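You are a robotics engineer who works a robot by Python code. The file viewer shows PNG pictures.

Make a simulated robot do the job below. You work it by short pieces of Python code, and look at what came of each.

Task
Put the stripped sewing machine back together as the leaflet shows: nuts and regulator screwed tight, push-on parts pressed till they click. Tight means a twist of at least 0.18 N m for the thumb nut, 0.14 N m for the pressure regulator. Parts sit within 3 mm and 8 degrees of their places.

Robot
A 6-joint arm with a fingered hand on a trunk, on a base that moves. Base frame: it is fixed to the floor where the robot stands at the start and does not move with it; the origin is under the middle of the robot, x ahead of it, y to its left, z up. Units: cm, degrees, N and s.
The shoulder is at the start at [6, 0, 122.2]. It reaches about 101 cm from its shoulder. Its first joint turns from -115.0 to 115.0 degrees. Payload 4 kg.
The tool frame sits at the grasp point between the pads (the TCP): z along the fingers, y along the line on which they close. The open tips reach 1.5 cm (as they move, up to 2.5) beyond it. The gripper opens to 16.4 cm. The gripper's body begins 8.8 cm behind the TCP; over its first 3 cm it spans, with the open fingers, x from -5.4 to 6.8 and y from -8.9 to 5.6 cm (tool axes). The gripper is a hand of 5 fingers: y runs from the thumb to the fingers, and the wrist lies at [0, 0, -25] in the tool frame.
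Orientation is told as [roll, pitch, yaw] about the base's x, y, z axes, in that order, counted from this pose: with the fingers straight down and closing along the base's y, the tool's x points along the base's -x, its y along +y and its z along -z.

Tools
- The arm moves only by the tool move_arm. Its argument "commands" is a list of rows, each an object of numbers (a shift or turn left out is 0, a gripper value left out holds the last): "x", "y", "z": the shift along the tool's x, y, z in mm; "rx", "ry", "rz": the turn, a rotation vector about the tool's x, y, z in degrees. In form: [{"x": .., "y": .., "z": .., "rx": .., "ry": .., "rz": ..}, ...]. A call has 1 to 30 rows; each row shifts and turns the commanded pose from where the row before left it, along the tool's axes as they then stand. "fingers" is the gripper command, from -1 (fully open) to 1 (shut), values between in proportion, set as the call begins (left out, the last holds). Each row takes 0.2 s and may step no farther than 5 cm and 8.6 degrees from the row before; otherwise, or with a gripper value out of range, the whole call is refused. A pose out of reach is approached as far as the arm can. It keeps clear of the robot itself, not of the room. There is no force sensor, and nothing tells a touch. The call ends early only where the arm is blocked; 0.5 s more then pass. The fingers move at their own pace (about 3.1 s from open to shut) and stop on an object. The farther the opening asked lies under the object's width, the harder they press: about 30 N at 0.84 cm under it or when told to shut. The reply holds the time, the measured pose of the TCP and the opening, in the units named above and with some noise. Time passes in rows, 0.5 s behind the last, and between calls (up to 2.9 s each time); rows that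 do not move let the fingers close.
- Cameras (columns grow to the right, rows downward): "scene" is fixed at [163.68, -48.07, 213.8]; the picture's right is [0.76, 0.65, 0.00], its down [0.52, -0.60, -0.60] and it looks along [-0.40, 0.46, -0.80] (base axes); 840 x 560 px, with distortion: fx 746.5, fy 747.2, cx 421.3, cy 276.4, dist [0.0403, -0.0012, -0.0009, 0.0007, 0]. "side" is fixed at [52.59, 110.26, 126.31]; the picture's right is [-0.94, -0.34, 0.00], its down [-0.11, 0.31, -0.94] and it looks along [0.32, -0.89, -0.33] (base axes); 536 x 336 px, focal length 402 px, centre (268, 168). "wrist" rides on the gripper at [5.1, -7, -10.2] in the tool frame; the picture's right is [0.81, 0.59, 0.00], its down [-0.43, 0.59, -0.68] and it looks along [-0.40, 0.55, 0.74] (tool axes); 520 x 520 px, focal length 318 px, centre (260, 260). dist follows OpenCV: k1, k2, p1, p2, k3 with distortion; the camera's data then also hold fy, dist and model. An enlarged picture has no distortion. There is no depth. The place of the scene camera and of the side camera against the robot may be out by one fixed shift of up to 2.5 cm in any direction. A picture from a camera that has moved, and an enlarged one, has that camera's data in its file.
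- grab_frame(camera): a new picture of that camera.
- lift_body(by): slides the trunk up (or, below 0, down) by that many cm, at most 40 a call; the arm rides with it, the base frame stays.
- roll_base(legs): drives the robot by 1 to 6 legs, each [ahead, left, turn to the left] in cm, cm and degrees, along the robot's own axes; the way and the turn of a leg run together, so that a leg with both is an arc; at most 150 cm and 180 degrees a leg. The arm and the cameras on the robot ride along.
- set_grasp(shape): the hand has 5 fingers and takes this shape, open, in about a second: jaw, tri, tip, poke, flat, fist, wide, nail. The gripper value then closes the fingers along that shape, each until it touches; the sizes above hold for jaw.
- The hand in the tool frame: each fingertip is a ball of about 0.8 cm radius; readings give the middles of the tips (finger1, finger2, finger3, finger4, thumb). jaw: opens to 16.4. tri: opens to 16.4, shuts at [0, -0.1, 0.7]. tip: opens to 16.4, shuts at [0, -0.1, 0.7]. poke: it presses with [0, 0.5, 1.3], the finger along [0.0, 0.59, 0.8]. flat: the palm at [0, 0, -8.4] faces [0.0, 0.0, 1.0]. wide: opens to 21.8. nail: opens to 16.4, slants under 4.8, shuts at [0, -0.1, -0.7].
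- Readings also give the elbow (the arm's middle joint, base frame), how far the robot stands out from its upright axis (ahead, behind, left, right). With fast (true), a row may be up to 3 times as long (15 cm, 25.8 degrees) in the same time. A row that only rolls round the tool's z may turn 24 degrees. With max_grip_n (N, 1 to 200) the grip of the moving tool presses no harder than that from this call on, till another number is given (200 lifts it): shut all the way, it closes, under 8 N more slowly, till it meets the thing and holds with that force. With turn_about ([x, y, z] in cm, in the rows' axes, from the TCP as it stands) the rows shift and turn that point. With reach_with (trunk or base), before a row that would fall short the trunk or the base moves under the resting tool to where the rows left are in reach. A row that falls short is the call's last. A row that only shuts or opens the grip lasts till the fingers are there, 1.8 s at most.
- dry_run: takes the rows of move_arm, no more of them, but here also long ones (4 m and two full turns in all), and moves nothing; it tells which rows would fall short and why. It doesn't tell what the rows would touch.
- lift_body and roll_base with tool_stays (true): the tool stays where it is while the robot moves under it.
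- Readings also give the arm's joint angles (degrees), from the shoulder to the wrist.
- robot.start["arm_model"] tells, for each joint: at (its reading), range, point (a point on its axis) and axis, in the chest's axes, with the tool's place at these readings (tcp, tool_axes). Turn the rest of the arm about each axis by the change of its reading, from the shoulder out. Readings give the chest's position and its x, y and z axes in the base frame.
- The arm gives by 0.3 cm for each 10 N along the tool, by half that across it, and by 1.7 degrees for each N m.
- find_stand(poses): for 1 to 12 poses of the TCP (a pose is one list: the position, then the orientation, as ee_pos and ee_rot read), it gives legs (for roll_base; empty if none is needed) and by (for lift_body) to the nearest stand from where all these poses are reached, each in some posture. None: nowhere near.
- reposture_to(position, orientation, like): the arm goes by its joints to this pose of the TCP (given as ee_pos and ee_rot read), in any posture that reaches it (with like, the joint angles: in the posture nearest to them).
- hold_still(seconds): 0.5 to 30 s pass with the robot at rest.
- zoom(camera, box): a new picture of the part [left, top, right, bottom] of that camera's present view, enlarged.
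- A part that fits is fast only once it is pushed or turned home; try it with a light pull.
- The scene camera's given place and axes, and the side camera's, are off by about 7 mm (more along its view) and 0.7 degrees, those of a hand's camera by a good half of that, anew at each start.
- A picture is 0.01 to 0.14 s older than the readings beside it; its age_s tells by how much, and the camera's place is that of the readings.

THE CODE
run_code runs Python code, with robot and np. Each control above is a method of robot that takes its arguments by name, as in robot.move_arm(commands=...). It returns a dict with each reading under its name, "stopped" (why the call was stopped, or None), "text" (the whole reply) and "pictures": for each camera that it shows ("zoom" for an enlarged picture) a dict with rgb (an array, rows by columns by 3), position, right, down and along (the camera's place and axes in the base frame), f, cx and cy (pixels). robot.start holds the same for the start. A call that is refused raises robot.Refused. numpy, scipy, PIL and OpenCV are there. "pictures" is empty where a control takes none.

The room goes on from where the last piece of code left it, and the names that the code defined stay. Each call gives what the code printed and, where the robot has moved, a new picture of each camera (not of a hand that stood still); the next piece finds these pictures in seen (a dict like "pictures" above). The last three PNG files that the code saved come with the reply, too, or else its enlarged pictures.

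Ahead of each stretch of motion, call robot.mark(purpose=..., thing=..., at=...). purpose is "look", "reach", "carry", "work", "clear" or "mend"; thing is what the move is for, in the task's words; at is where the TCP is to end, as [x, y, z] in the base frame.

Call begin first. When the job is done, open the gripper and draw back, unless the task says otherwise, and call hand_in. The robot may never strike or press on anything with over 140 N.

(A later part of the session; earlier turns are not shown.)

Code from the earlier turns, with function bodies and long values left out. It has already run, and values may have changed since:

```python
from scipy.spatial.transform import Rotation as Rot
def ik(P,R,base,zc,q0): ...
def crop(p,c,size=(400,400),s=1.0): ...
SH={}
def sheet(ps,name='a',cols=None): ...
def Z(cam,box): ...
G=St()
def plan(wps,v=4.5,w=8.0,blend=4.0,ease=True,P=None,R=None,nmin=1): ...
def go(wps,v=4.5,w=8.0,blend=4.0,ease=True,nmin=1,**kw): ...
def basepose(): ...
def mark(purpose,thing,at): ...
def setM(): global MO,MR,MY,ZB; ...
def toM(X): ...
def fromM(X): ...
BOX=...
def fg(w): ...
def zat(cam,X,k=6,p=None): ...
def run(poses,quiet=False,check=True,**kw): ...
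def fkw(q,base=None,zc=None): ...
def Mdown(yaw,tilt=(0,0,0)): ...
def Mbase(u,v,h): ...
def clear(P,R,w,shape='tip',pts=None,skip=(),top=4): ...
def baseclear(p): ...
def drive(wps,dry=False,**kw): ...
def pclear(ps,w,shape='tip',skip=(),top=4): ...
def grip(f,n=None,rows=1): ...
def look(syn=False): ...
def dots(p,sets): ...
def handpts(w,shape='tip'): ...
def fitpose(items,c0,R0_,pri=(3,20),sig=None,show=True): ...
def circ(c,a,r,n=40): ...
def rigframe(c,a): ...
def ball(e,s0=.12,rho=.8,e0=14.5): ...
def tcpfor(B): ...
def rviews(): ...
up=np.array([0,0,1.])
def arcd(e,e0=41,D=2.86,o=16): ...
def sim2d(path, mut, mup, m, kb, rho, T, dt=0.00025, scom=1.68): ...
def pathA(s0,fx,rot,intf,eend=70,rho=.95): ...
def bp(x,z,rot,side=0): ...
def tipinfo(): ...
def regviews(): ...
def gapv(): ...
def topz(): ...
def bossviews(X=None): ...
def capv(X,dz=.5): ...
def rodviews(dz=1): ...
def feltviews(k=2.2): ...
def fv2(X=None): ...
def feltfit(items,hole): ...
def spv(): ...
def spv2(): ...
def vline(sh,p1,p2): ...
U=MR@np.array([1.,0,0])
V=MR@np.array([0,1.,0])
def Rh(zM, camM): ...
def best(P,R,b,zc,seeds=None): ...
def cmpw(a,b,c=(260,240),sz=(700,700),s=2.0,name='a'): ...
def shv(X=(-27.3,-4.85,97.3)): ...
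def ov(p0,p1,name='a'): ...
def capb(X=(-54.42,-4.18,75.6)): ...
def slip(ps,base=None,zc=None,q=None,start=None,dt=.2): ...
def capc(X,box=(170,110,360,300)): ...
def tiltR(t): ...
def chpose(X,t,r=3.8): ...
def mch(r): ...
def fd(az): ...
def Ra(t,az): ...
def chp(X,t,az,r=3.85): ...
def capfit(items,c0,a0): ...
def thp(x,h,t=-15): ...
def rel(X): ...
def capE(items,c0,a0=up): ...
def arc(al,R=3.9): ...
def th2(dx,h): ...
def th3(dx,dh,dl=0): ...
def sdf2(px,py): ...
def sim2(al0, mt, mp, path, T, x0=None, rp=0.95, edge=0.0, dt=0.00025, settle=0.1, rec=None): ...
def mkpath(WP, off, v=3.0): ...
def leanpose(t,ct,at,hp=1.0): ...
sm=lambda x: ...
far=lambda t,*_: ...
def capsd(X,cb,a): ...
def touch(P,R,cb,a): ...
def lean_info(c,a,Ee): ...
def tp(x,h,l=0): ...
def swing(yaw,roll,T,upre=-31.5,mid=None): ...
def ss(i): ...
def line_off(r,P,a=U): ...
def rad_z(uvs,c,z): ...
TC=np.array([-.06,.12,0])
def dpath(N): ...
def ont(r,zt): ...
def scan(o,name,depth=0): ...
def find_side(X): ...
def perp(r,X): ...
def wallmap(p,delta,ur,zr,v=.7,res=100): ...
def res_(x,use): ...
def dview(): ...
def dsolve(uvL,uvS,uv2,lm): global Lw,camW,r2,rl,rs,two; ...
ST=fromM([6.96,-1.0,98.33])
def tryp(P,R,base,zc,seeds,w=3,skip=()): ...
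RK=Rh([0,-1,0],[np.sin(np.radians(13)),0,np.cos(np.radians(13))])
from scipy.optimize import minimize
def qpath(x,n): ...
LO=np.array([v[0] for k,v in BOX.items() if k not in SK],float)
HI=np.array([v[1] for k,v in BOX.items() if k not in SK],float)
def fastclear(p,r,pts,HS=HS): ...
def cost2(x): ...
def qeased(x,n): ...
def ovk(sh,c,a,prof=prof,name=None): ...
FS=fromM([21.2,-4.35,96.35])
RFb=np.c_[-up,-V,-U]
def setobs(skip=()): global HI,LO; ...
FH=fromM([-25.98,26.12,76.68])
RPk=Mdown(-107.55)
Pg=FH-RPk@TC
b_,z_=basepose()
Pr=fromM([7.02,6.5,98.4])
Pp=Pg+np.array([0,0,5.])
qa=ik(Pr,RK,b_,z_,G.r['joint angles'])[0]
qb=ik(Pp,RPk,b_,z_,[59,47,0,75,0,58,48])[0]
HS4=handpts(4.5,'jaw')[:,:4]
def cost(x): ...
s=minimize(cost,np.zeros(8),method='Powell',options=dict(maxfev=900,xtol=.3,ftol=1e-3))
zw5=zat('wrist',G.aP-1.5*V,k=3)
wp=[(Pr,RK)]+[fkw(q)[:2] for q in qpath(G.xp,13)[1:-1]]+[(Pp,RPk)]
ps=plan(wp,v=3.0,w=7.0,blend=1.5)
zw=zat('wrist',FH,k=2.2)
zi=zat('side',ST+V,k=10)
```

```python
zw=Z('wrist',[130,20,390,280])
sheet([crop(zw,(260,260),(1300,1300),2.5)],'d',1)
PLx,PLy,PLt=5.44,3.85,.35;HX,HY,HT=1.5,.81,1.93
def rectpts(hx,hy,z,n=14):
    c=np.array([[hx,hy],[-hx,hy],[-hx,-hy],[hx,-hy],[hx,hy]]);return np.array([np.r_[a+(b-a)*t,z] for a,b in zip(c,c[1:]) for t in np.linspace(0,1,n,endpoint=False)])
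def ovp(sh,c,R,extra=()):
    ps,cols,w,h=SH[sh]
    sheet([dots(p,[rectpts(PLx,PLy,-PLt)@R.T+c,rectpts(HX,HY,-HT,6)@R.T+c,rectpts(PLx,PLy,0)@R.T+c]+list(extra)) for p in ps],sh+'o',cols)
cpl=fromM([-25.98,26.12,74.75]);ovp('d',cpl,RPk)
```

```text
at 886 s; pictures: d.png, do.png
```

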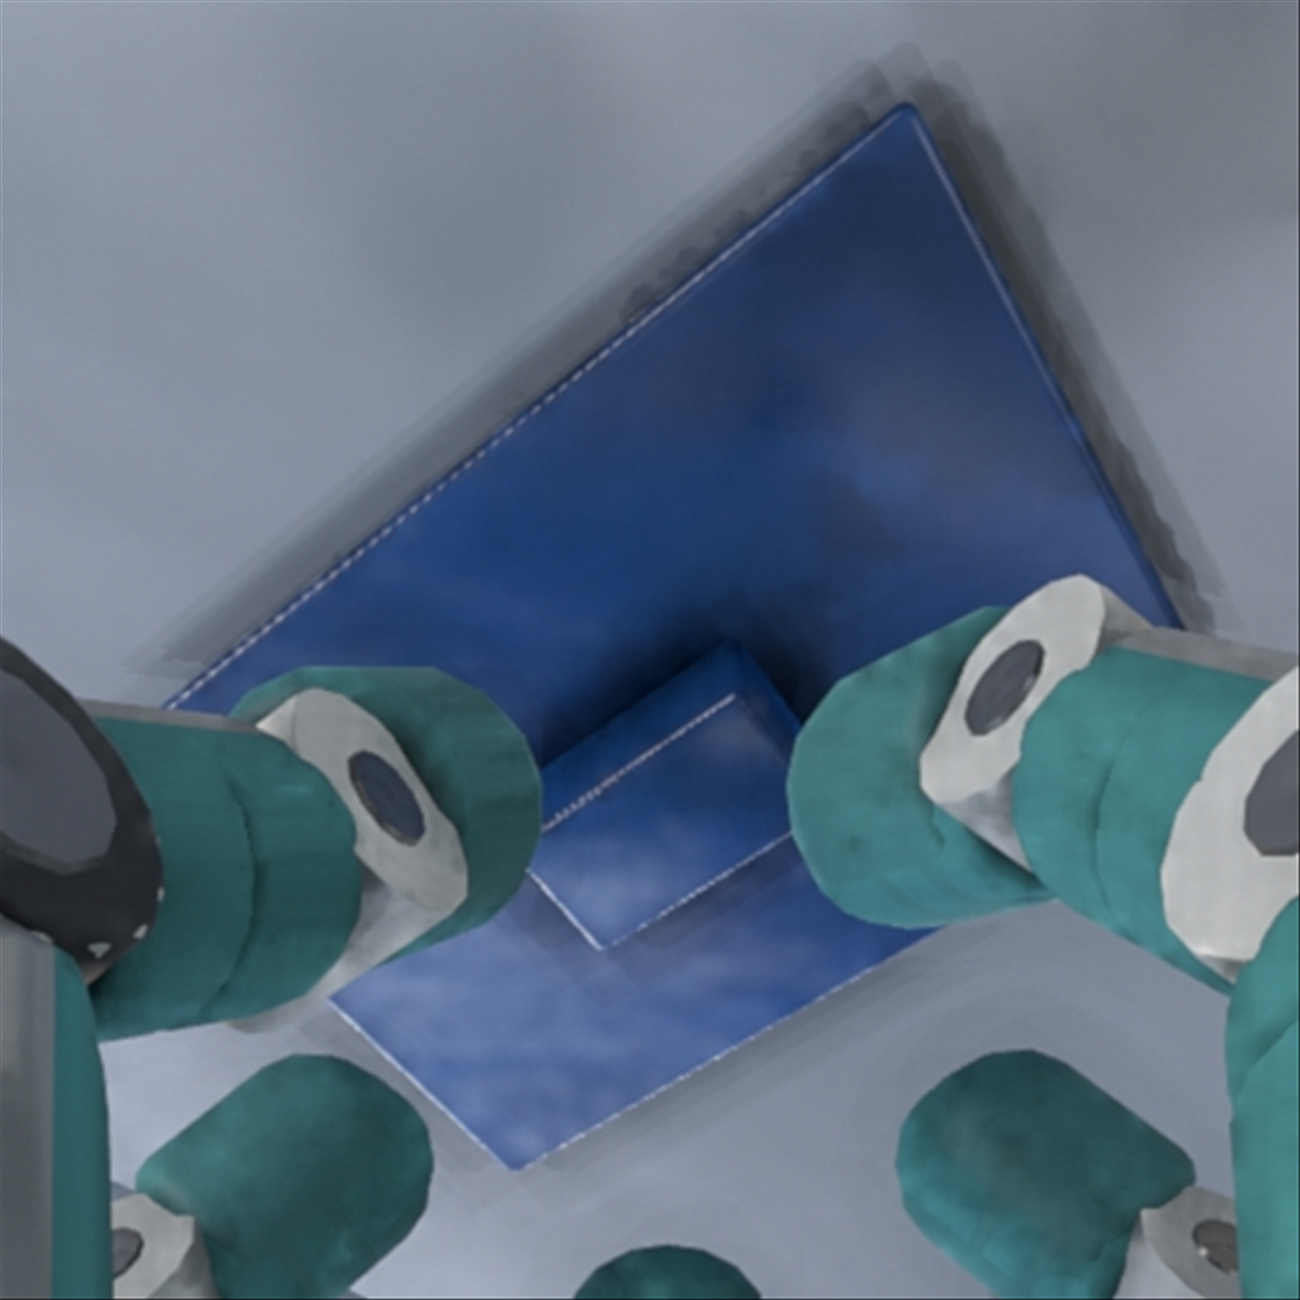

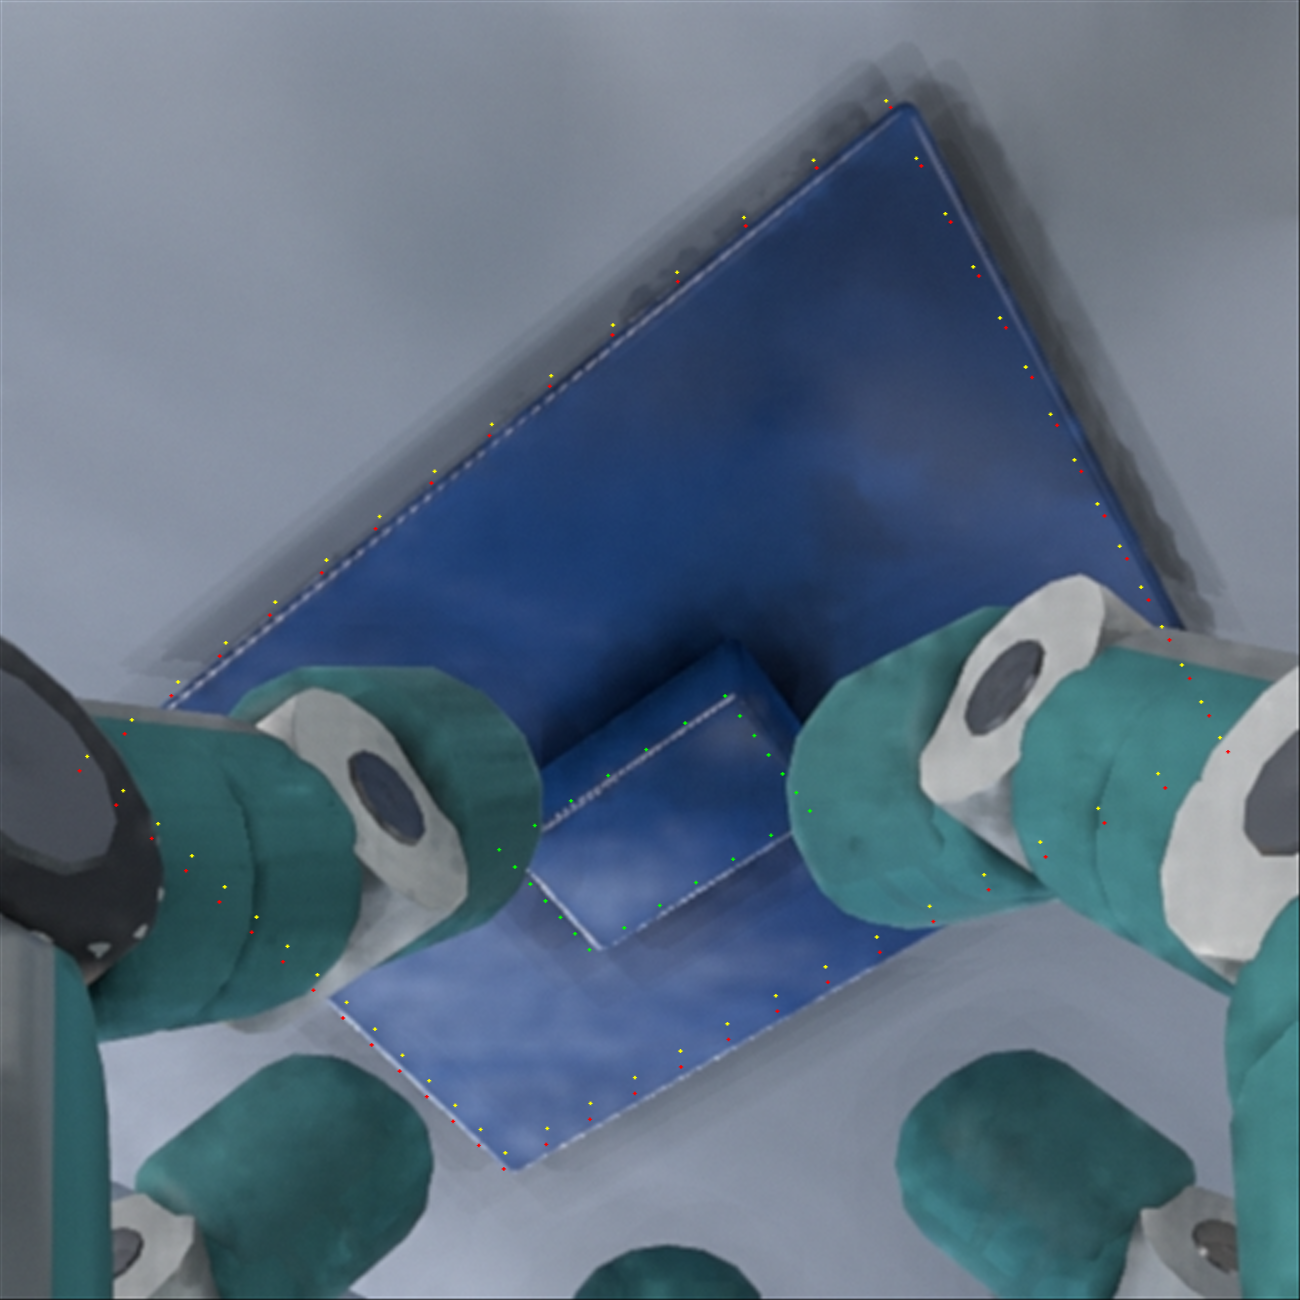

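```python
ex,ey=[1,0,0],[0,1,0]
it=[('d',(909,112),[PLx,-PLy,-PLt]),('d',(515,1171),[-PLx,PLy,-PLt]),('d',(170,708),[0,-PLy,-PLt],ex),('d',(540,405),[0,-PLy,-PLt],ex),('d',(1075,432),[PLx,0,-PLt],ey),('d',(333,1001),[-PLx,0,-PLt],ey),('d',(930,934),[0,PLy,-PLt],ex),
('d',(736,695),[HX,-HY,-HT]),('d',(603,950),[-HX,HY,-HT]),('d',(548,828),[0,-HY,-HT],ex),('d',(790,834),[0,HY,-HT],ex),('d',(530,873),[-HX,0,-HT],ey)]
c,R=fitpose(it,cpl,RPk,pri=(.5,1.))
print('tool',(c-G.aP)@G.aR,np.degrees(Rot.from_matrix(G.aR.T@R).as_rotvec()))
G.cpl,G.Rpl=c,R
```

```text
pose M [-26.11  26.04  74.78] rot M [ 106.2  -144.91   -0.37] res 0.035
tool [0.02 0.11 7.05] [-0.5   0.13  0.13]
at 886 s; pictures: none, as the robot has not moved
```

```python
tgt=G.P+G.R@np.array([.08,-.01,4.8])
go([(tgt,G.R)],v=1.6)
look()
zw=Z('wrist',[60,20,460,420])
sheet([crop(zw,(260,260),(1040,1040),2.)],'d',1)
print('plate in tool',(G.cpl-G.aP)@G.aR);ovp('d',G.cpl,G.Rpl)
```

```text
t 887.9 pos [71.03 45.51 77.32] rot [-0.1, 0.0, 77.8] w 4.64 err [-0.08  0.21  0.12] [-0.02 -0.1   0.15] q [57.8, 46.4, 0.0, 82.2, -0.1, 51.3, 49.0] stop None
  true M [-25.97  26.05  77.1 ] z-axis [0.001, -0.0, -1.0] yaw -107.4 dev [-0.07  0.1  -0.1 ] [-0.03 -0.06  0.15] w 4.64
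plate in tool [0.05 0.13 2.32]
at 888 s; pictures: scene, wrist, side, d.png, do.png
```

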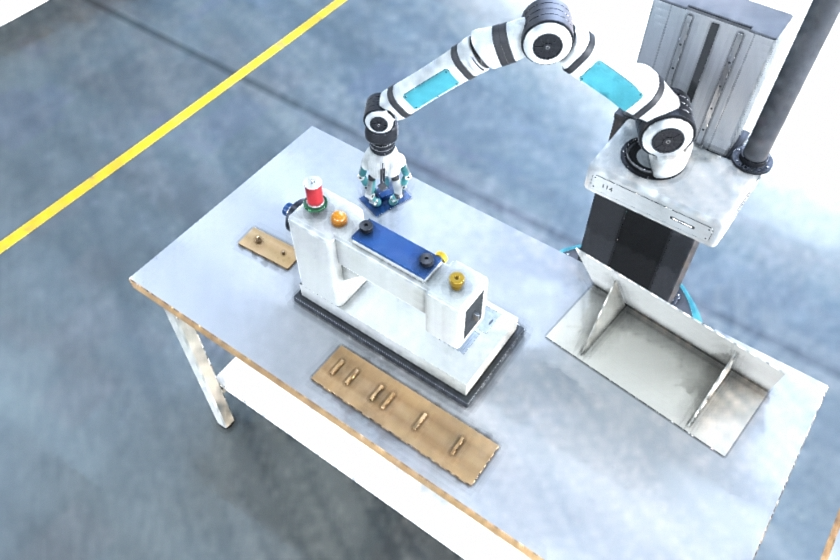

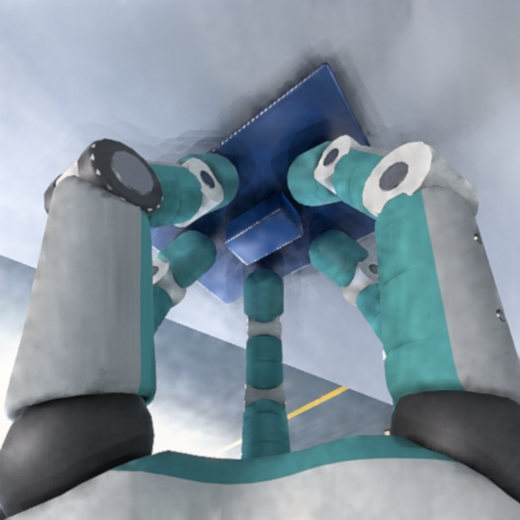

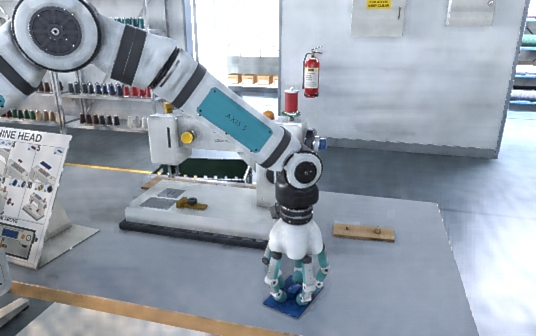

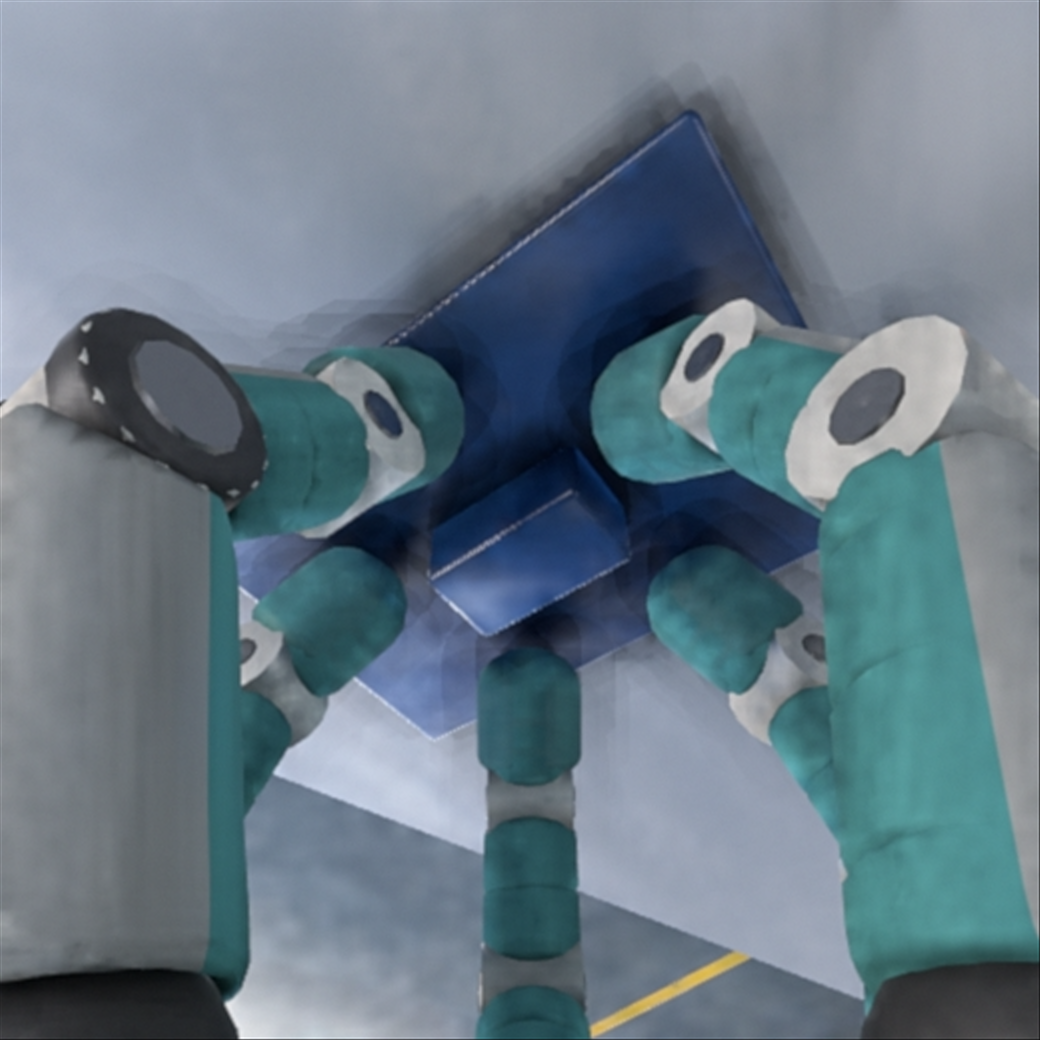

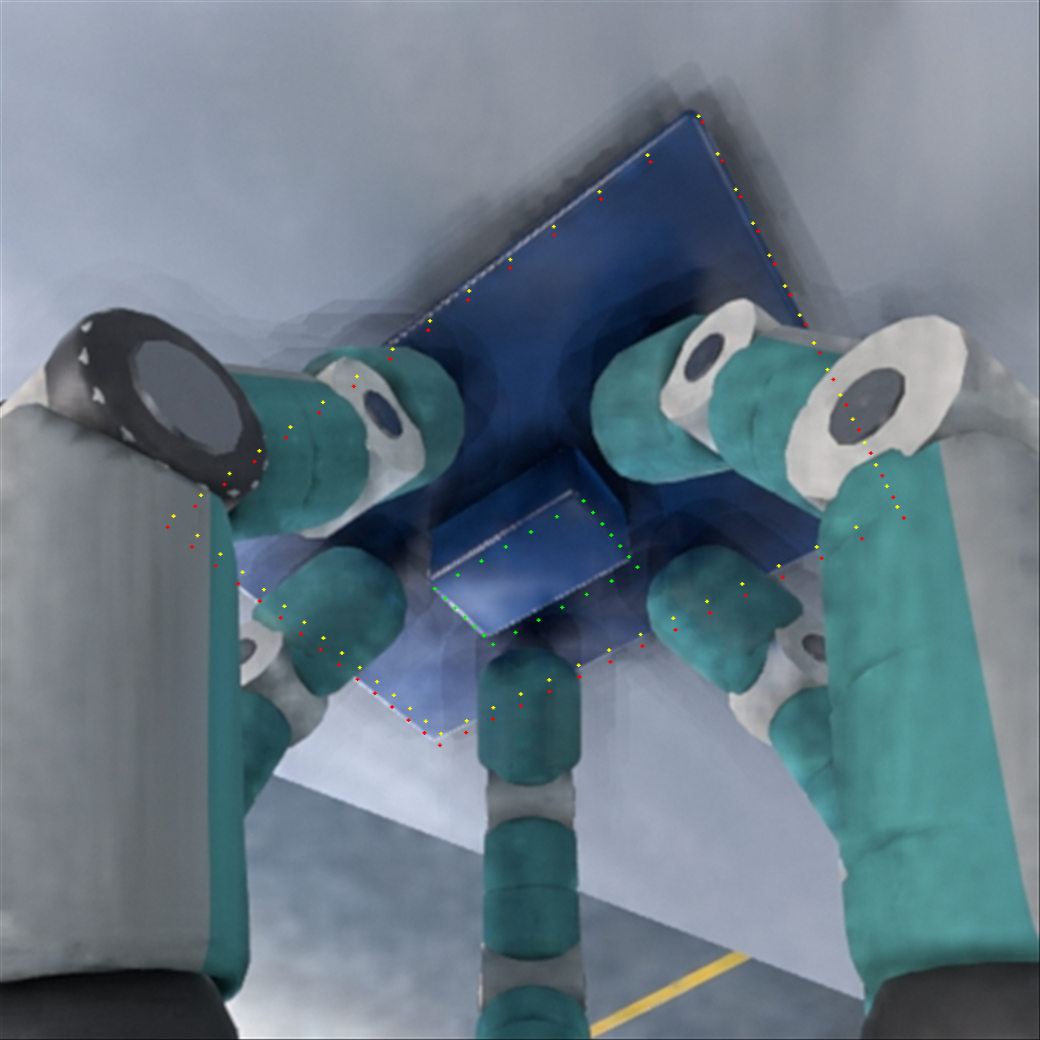

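```python
it=[('d',(692,116),[PLx,-PLy,-PLt]),('d',(435,741),[-PLx,PLy,-PLt]),('d',(390,343),[0,-PLy,-PLt],ex),('d',(800,322),[PLx,0,-PLt],ey),('d',(241,590),[-PLx,0,-PLt],ey),('d',(358,681),[-PLx,0,-PLt],ey),('d',(815,552),[0,PLy,-PLt],ex),('d',(584,671),[0,PLy,-PLt],ex)]
ith=[('d',(573,490),[HX,-HY,-HT]),('d',(486,636),[-HX,HY,-HT]),('d',(429,578),[-HX,-HY,-HT]),('d',(629,558),[HX,HY,-HT])]
for I in (it,it+ith):
    c,R=fitpose(I,G.cpl,G.Rpl,pri=(.5,1.));print('tool',(c-G.aP)@G.aR,np.degrees(Rot.from_matrix(G.aR.T@R).as_rotvec()))
zi=zat('side',FH,k=8);sheet([crop(zi,(268,168),(1340,840),2.5)],'e',1)
```

```text
pose M [-25.95  26.04  74.8 ] rot M [ 106.57 -144.65    0.11] res 0.054
tool [ 0.   -0.02  2.3 ] [-0.2   0.3  -0.16]
  pose M [-25.98  26.06  74.68] rot M [ 106.22 -144.85   -1.85] res 0.066
tool [-0.01  0.01  2.42] [-1.23 -0.41  0.1 ]
at 888 s; pictures: e.png
```

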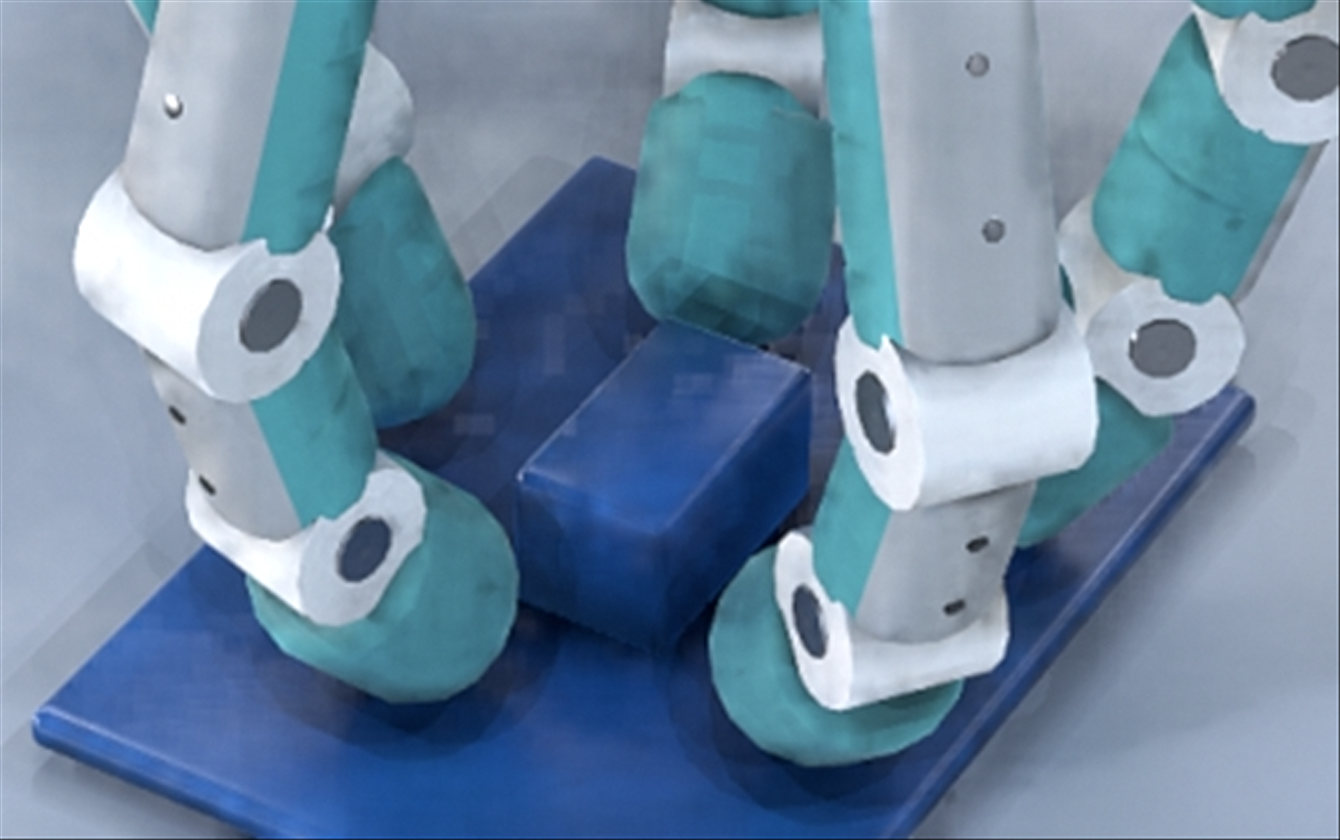

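```python
go([(G.P+G.R@np.array([.03,-.08,.14]),G.R)],ease=False,nmin=2,quiet=True,fingers=1,max_grip_n=12)
grip(1)
look()
zw=Z('wrist',[60,20,460,420]);zi=zat('side',FH,k=8)
sheet([crop(zw,(260,260),(1040,1040),2.)],'d',1);sheet([crop(zi,(268,168),(1340,840),2.5)],'e',1)
```

```text
w 1.94 [[2.26, -0.64, 0.63], [0.87, 1.34, 0.61], [-0.83, 1.29, 0.57], [-2.05, -0.64, 0.65], [-0.02, -1.39, 0.59]] None 890.3
  true M [-25.82  26.06  77.11] z-axis [0.001, 0.0, -1.0] yaw -107.4 dev [0.01 0.17 0.05] [ 0.03 -0.03  0.1 ] w 1.94
at 890 s; pictures: scene, wrist, side, d.png, e.png
```

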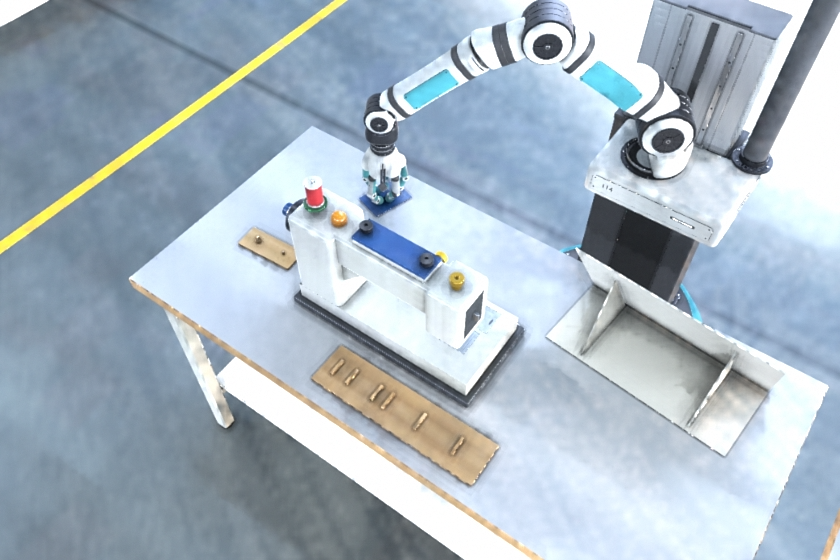

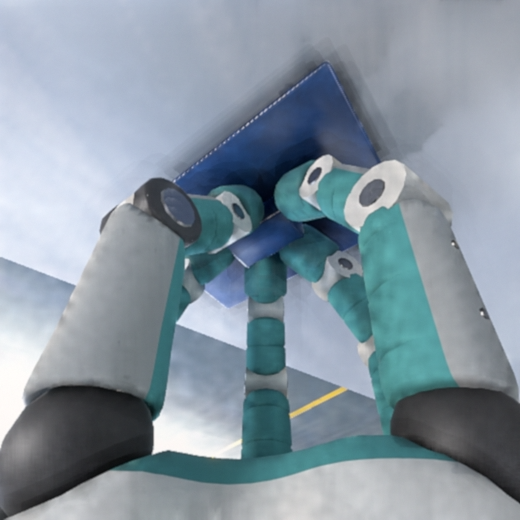

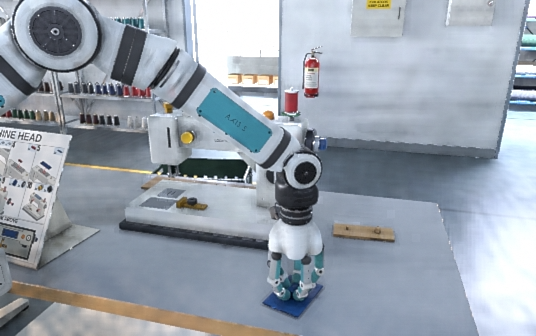

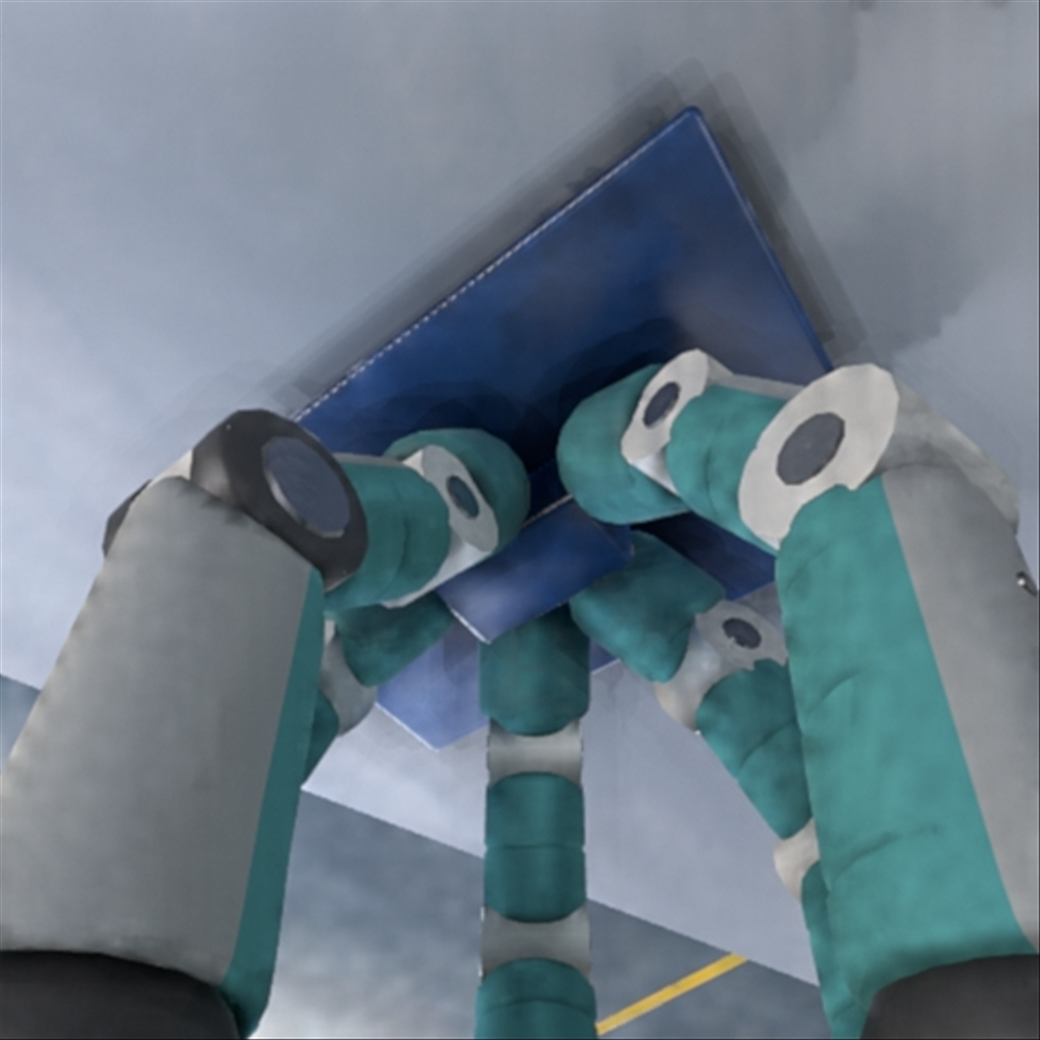

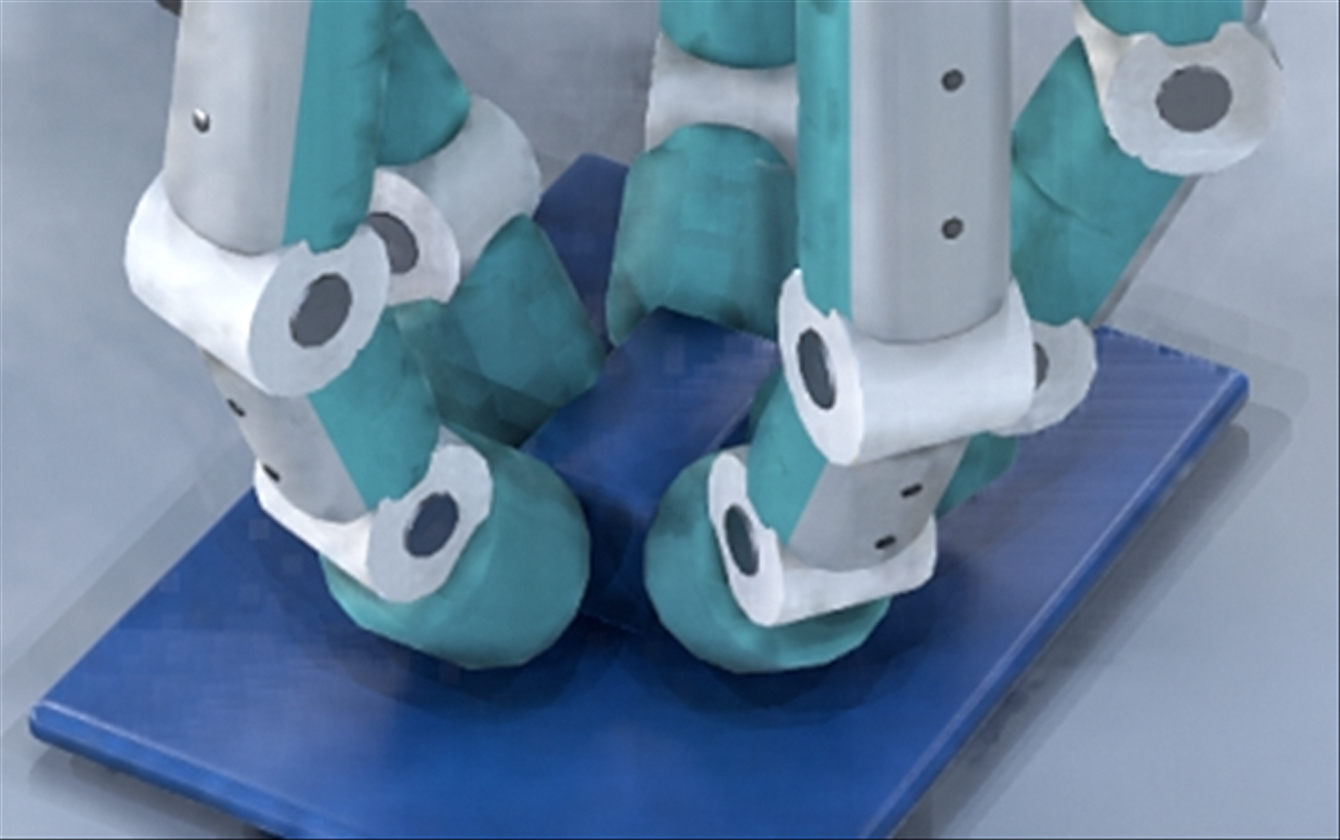

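```python
G.zPl=zw
BOX.pop('fplate',None);BOX.pop('plate_h',None);BOX['fpeg']=([19,-4.7,95.3],[20.2,-4.0,97.4]);setobs(('tstud','dpeg'))
b0,z0=basepose();print(toM([b0[0],b0[1],0]),b0[2]-MY,z0)
bF=Mbase(73,64.3,b0[2]-MY);zF=z0+15
print('baseclear',min(baseclear(b0+(bF-b0)*t) for t in np.linspace(0,1,20)))
HSP=np.r_[handpts(2.0,'jaw')[:,:4],[[x,y,2.1,.5] for x in np.linspace(-5.3,5.3,5) for y in np.linspace(-3.7,3.7,4)]]
def jopt(qa_,qb_,base,zc,HSx,marg=3.2,x0=None,idx=(0,1,3,5)):
    idx=list(idx)
    def qp(x,ts):
        A=np.zeros(7);B=np.zeros(7);A[idx]=x[:len(idx)];B[idx]=x[len(idx):]
        return np.array([qa_+(qb_-qa_)*t+A*np.sin(np.pi*t)+B*np.sin(2*np.pi*t) for t in ts])
    def cst(x):
        Q=qp(x,np.linspace(0,1,21));F=[fkw(q,base,zc) for q in Q];P=np.array([f[0] for f in F])
        c=np.array([fastclear(*f,HSx) for f in F[1:-1]])
        return np.sum(np.diff(P,axis=0)**2)*.1+np.sum(np.maximum(0,marg-c)**2)*20+np.sum(np.diff(Q,axis=0)**2)*.02+np.sum(np.maximum(0,Q[:,3]-142.5)**2)+np.sum(np.maximum(0,np.abs(Q[:,5])-79.5)**2)*3+np.sum(np.maximum(0,15-Q[:,3])**2)
    s=minimize(cst,np.zeros(2*len(idx)) if x0 is None else x0,method='Powell',options=dict(maxfev=1200,xtol=.3,ftol=1e-3));print(s.x,s.fun)
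    return lambda ts:qp(s.x,ts)
for dz in (0,18):
    Ps=G.P+np.array([0,0,15+dz])+np.r_[(bF-b0)[:2],0]
    qa_=ik(Ps,G.R,bF,zF,G.r['joint angles'])[0];qb_,e,_=ik(FS+6.5*U,RFb,bF,zF,[18,72,0,66,-103,79,49]);print(qa_,qb_,e,fastclear(*fkw(qa_,bF,zF),HSP),fastclear(*fkw(qb_,bF,zF),HSP))
    f=jopt(qa_,qb_,bF,zF,HSP)
    for q in f(np.linspace(0,1,9)):
        k=fkw(q,bF,zF);print('  ',q.round(0),toM(k[0]),(k[1][:,2]@MR).round(2),round(fastclear(*k,HSP),1))
    ps=[fkw(q,bF,zF)[:2] for q in f(np.linspace(0,1,51)[1:])];print('slip',slip(ps,bF,zF,qa_,start=(Ps,G.R))*.019)
qs,e,_=ik(FS,RFb,bF,zF,qb_);print(qs,e,clear(FS,RFb,2,'jaw',_,('head','fpeg'),3))
```

```text
[27.29 64.62  0.  ] -90.64218249500637 103.18
baseclear 0.8039554486459615
[57.59 46.98  0.   81.96 -0.07 51.06 49.37] [  17.19   76.17    0.     60.19 -103.12   77.82   47.72] 2.4723172082092353e-11 0.27288136863021917 4.066865293661301
[ -9.52  -5.   -28.76   7.35   2.08  -8.91   7.2   -1.9 ] 46.2470990333145
   [58. 47.  0. 82. -0. 51. 49.] [19.88 25.58 92.06] [-0.  0. -1.] 0.3
   [ 50.  42.   0.  73. -13.  56.  49.] [ 16.61  18.8  103.33] [-0.24  0.05 -0.97] 5.3
   [ 43.  42.   0.  63. -26.  61.  49.] [ 15.75  12.   112.89] [-0.46  0.07 -0.89] 8.5
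   [ 35.  47.   0.  52. -39.  67.  49.] [ 16.88   5.19 117.46] [-0.63  0.11 -0.77] 8.3
   [ 28.  57.   0.  42. -52.  72.  49.] [ 19.49  -0.88 116.23] [-0.76  0.16 -0.63] 6.1
   [ 22.  67.   0.  37. -64.  76.  48.] [ 22.71  -4.77 111.19] [-0.86  0.21 -0.46] 4.1
   [ 18.  74.   0.  38. -77.  78.  48.] [ 25.24  -6.12 105.41] [-0.94  0.21 -0.28] 3.2
   [ 17.  77.   0.  47. -90.  79.  48.] [ 26.6   -5.73 100.59] [-0.98  0.14 -0.11] 4.2
   [  17.   76.    0.   60. -103.   78.   48.] [27.7  -4.35 96.35] [-1. -0. -0.] 4.1
slip [-0.01  0.06  0.21]
[57.57 34.14  0.   75.87 -0.06 69.99 49.36] [  17.19   76.17    0.     60.19 -103.12   77.82   47.72] 2.4723172082092353e-11 6.190347337536804 4.066865293661301
[ -8.4  -12.05   6.76  -6.49   0.38  -0.87  -0.56  -0.53] 22.380033284367332
   [58. 34.  0. 76. -0. 70. 49.] [ 19.88  25.58 110.06] [-0.  0. -1.] 6.2
   [ 50.  34.   0.  76. -13.  68.  49.] [ 20.97  21.94 110.43] [-0.16  0.14 -0.98] 6.1
   [ 42.  35.   0.  76. -26.  67.  49.] [ 22.08  17.88 110.79] [-0.34  0.22 -0.91] 4.6
   [ 35.  38.   0.  76. -39.  67.  49.] [ 23.29  13.73 110.28] [-0.51  0.27 -0.82] 3.3
   [ 29.  43.   0.  75. -52.  67.  49.] [ 24.4    9.72 108.69] [-0.66  0.3  -0.69] 3.2
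   [ 24.  50.   0.  73. -64.  69.  48.] [ 25.21   5.93 106.23] [-0.8   0.28 -0.53] 3.6
   [ 21.  58.   0.  69. -77.  72.  48.] [ 25.76   2.33 103.26] [-0.91  0.23 -0.36] 3.2
   [ 19.  67.   0.  65. -90.  75.  48.] [26.37 -1.1  99.97] [-0.98  0.13 -0.17] 3.5
   [  17.   76.    0.   60. -103.   78.   48.] [27.7  -4.35 96.35] [-1. -0. -0.] 4.1
slip [-0.09 -0.02  0.15]
[  22.4    80.29    0.     51.47 -105.84   73.05   44.1 ] 4.7323615915853084e-14 [(3.05, 'leaflet', 'forearm'), (5.13, 'reg', 'f4'), (5.7, 'reg', 'f3')]
at 890 s; pictures: none, as the robot has not moved
```

```python
G.fF=f;G.bF,G.zF=bF,zF
mark('carry','face plate',FS)
ps=plan([(G.P+np.array([0,0,18.]),G.R)],v=1.5);print(slip(ps)*.019)
run(ps)
look()
zw=Z('wrist',[60,20,460,420]);zi=zat('side',G.aP-2*up,k=7)
cmpw(G.zPl,zw,c=(260,260),sz=(900,900),s=1.75,name='d');sheet([crop(zi,(268,168),(1340,840),2.5)],'e',1)
```

```text
[0.03 0.03 0.  ]
t 893.6 pos [71.22 45.28 95.  ] rot [0.1, 0.1, 77.8] w 1.98 err [ 0.04  0.02 -0.06] [-0.08  0.12  0.15] q [57.6, 34.0, 0.0, 76.0, 0.0, 69.9, 49.2] stop None
  true M [-25.94  25.73  94.88] z-axis [0.001, -0.002, -1.0] yaw -107.4 dev [-0.11 -0.16 -0.18] [-0.1  -0.03  0.15] w 1.98
at 894 s; pictures: scene, wrist, side, d.png, e.png
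```

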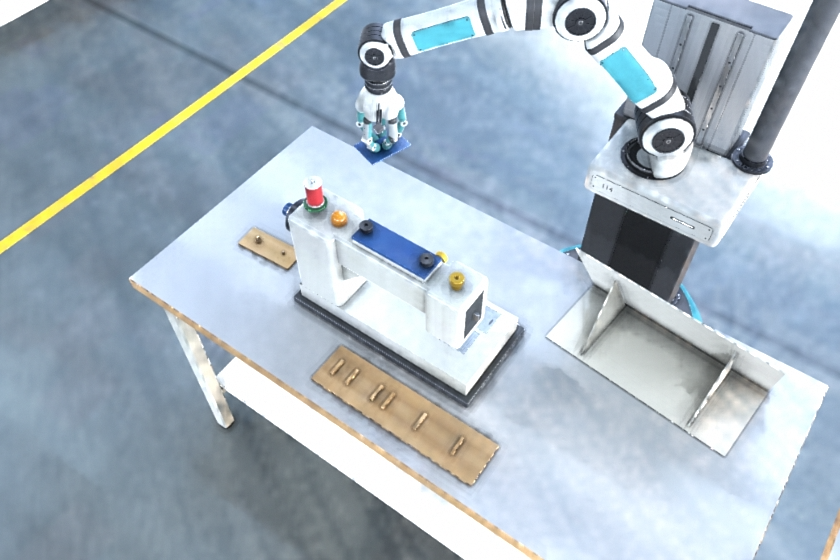

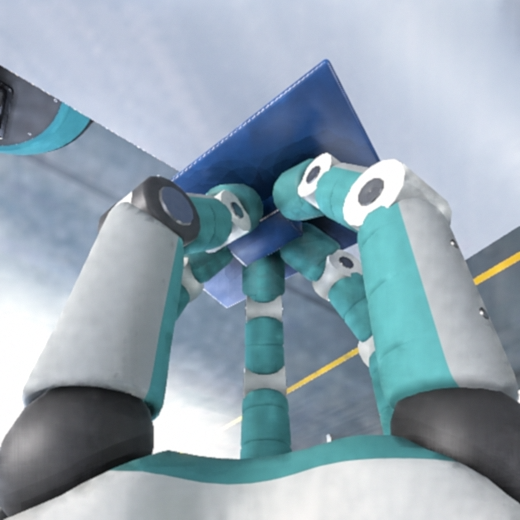

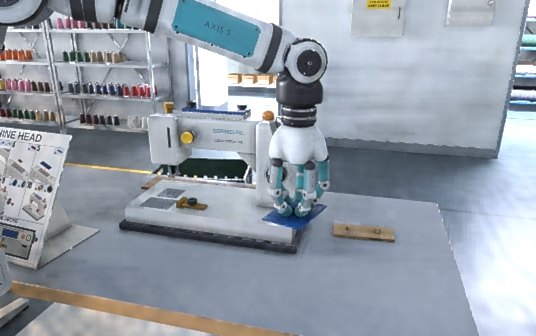

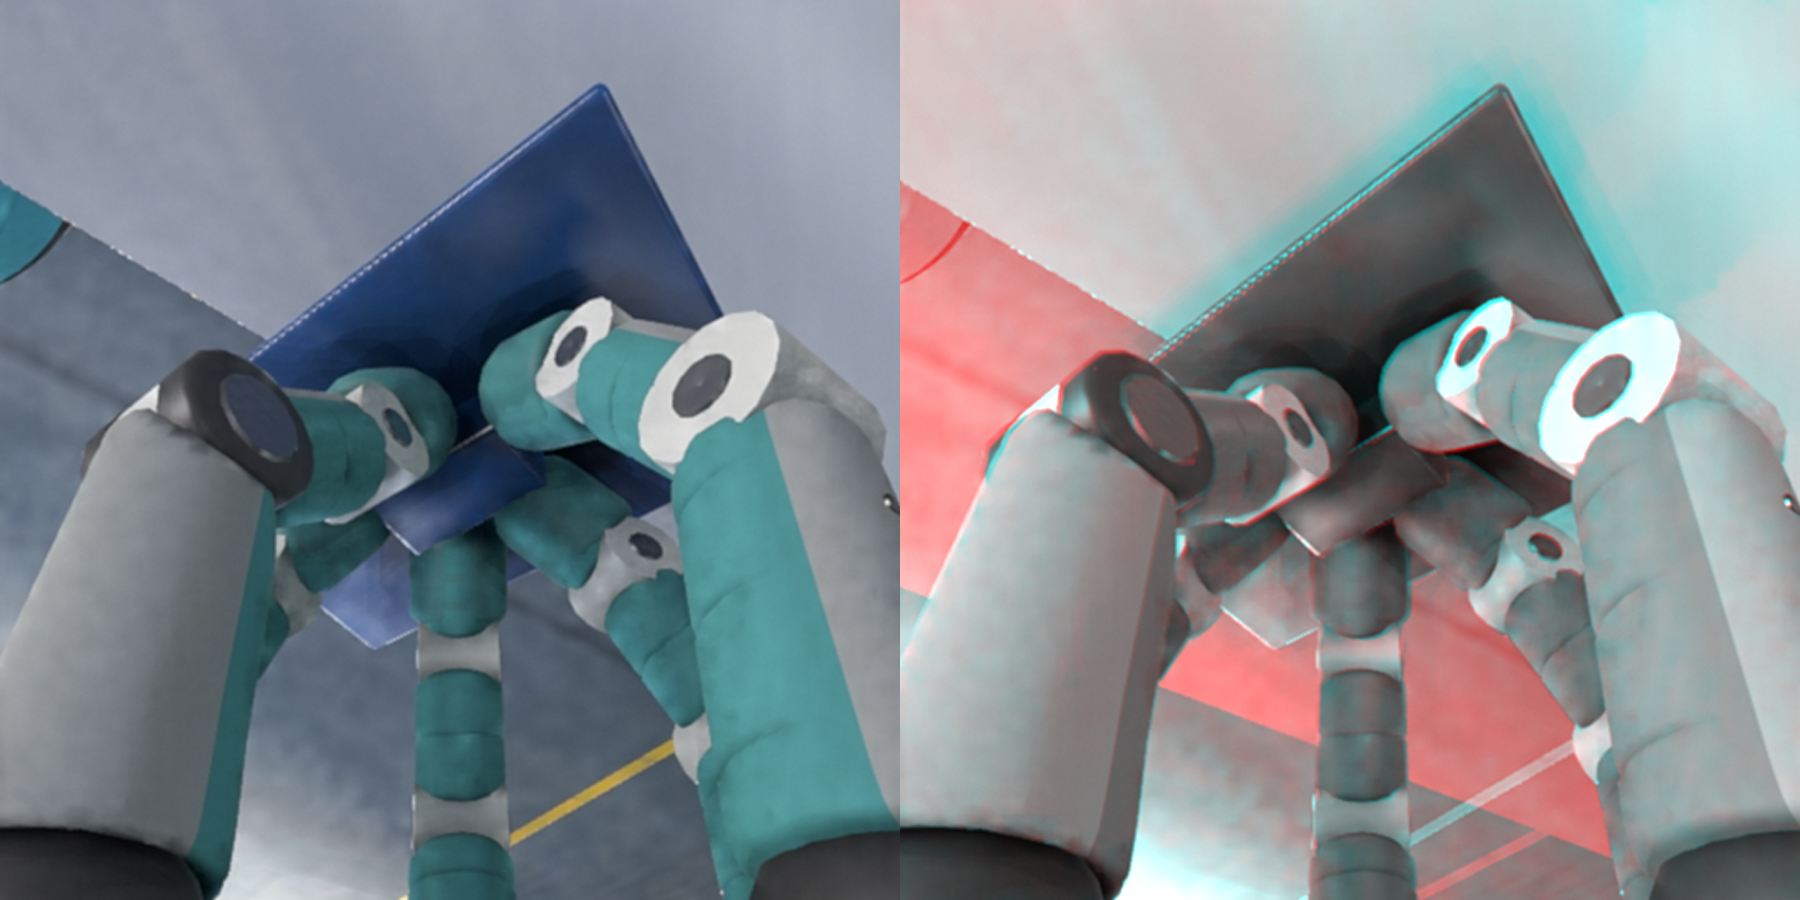

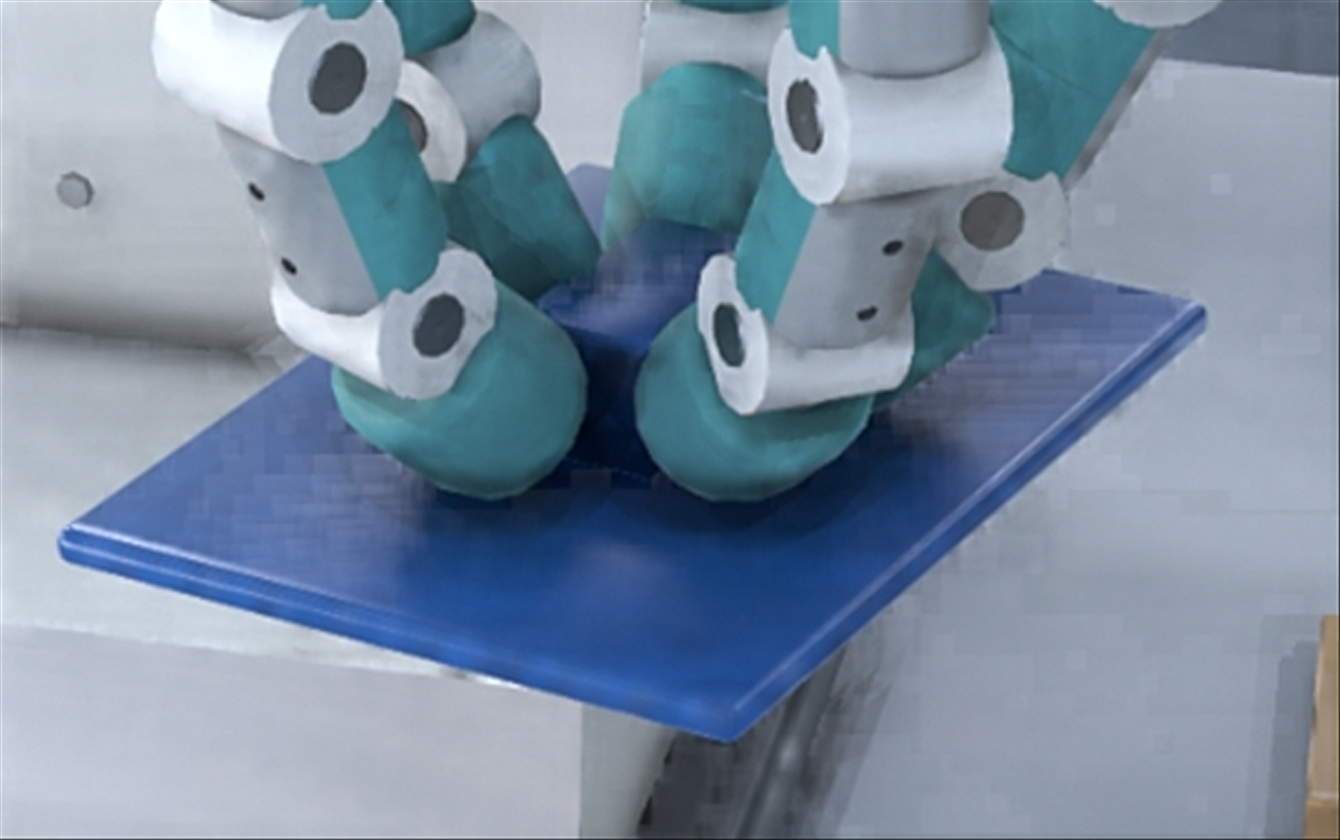

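```python
p=dict(robot.grab_frame(camera='scene')['pictures']['scene'],cam='scene')
d=dots(p,[circ(np.r_[G.bF[:2],2],up,31,60),circ(np.r_[G.bF[:2],30],up,31,60),circ(np.r_[b0[:2],2],up,31,60)])
sheet([crop(d,(660,280),(900,1100),2.2)],'d',1)
drive([G.bF],dry=True)
print({k:G.r[k] for k in G.r if k not in('pictures','text')})
```

```text
[-0.18, 45.7, 0.0] clear 0.8
{'stopped': None, 'time': 893.6, 'ee_pos': [71.22, 45.28, 95.0], 'ee_rot': [0.1, 0.1, 77.8], 'width': 1.98, 'shape': 'jaw', 'fingertips': [[2.05, -0.82, 0.59], [0.92, 1.17, 0.56], [-0.95, 1.22, 0.55], [-2.0, -0.72, 0.7], [-0.09, -1.55, 0.68]], 'joint angles': [57.6, 34.0, 0.0, 76.0, 0.0, 69.9, 49.2], 'elbow': [102.82, 69.04, 130.21], "joints allow a turn about the tool's z of": [120.0, -220.0], 'trunk travel left (down, up)': [-55.9, 43.1], 'robot x, y, heading': [120.37, 88.68, -85.4], 'stands out': [48.9, 32.3, 30.8, 58.8], 'chest position': [120.58, 88.65, 103.18], 'chest axes': [[0.0795, -0.9968, -0.0009], [0.9968, 0.0795, 0.0011], [-0.001, -0.001, 1.0]]}
at 894 s; pictures: d.png
```

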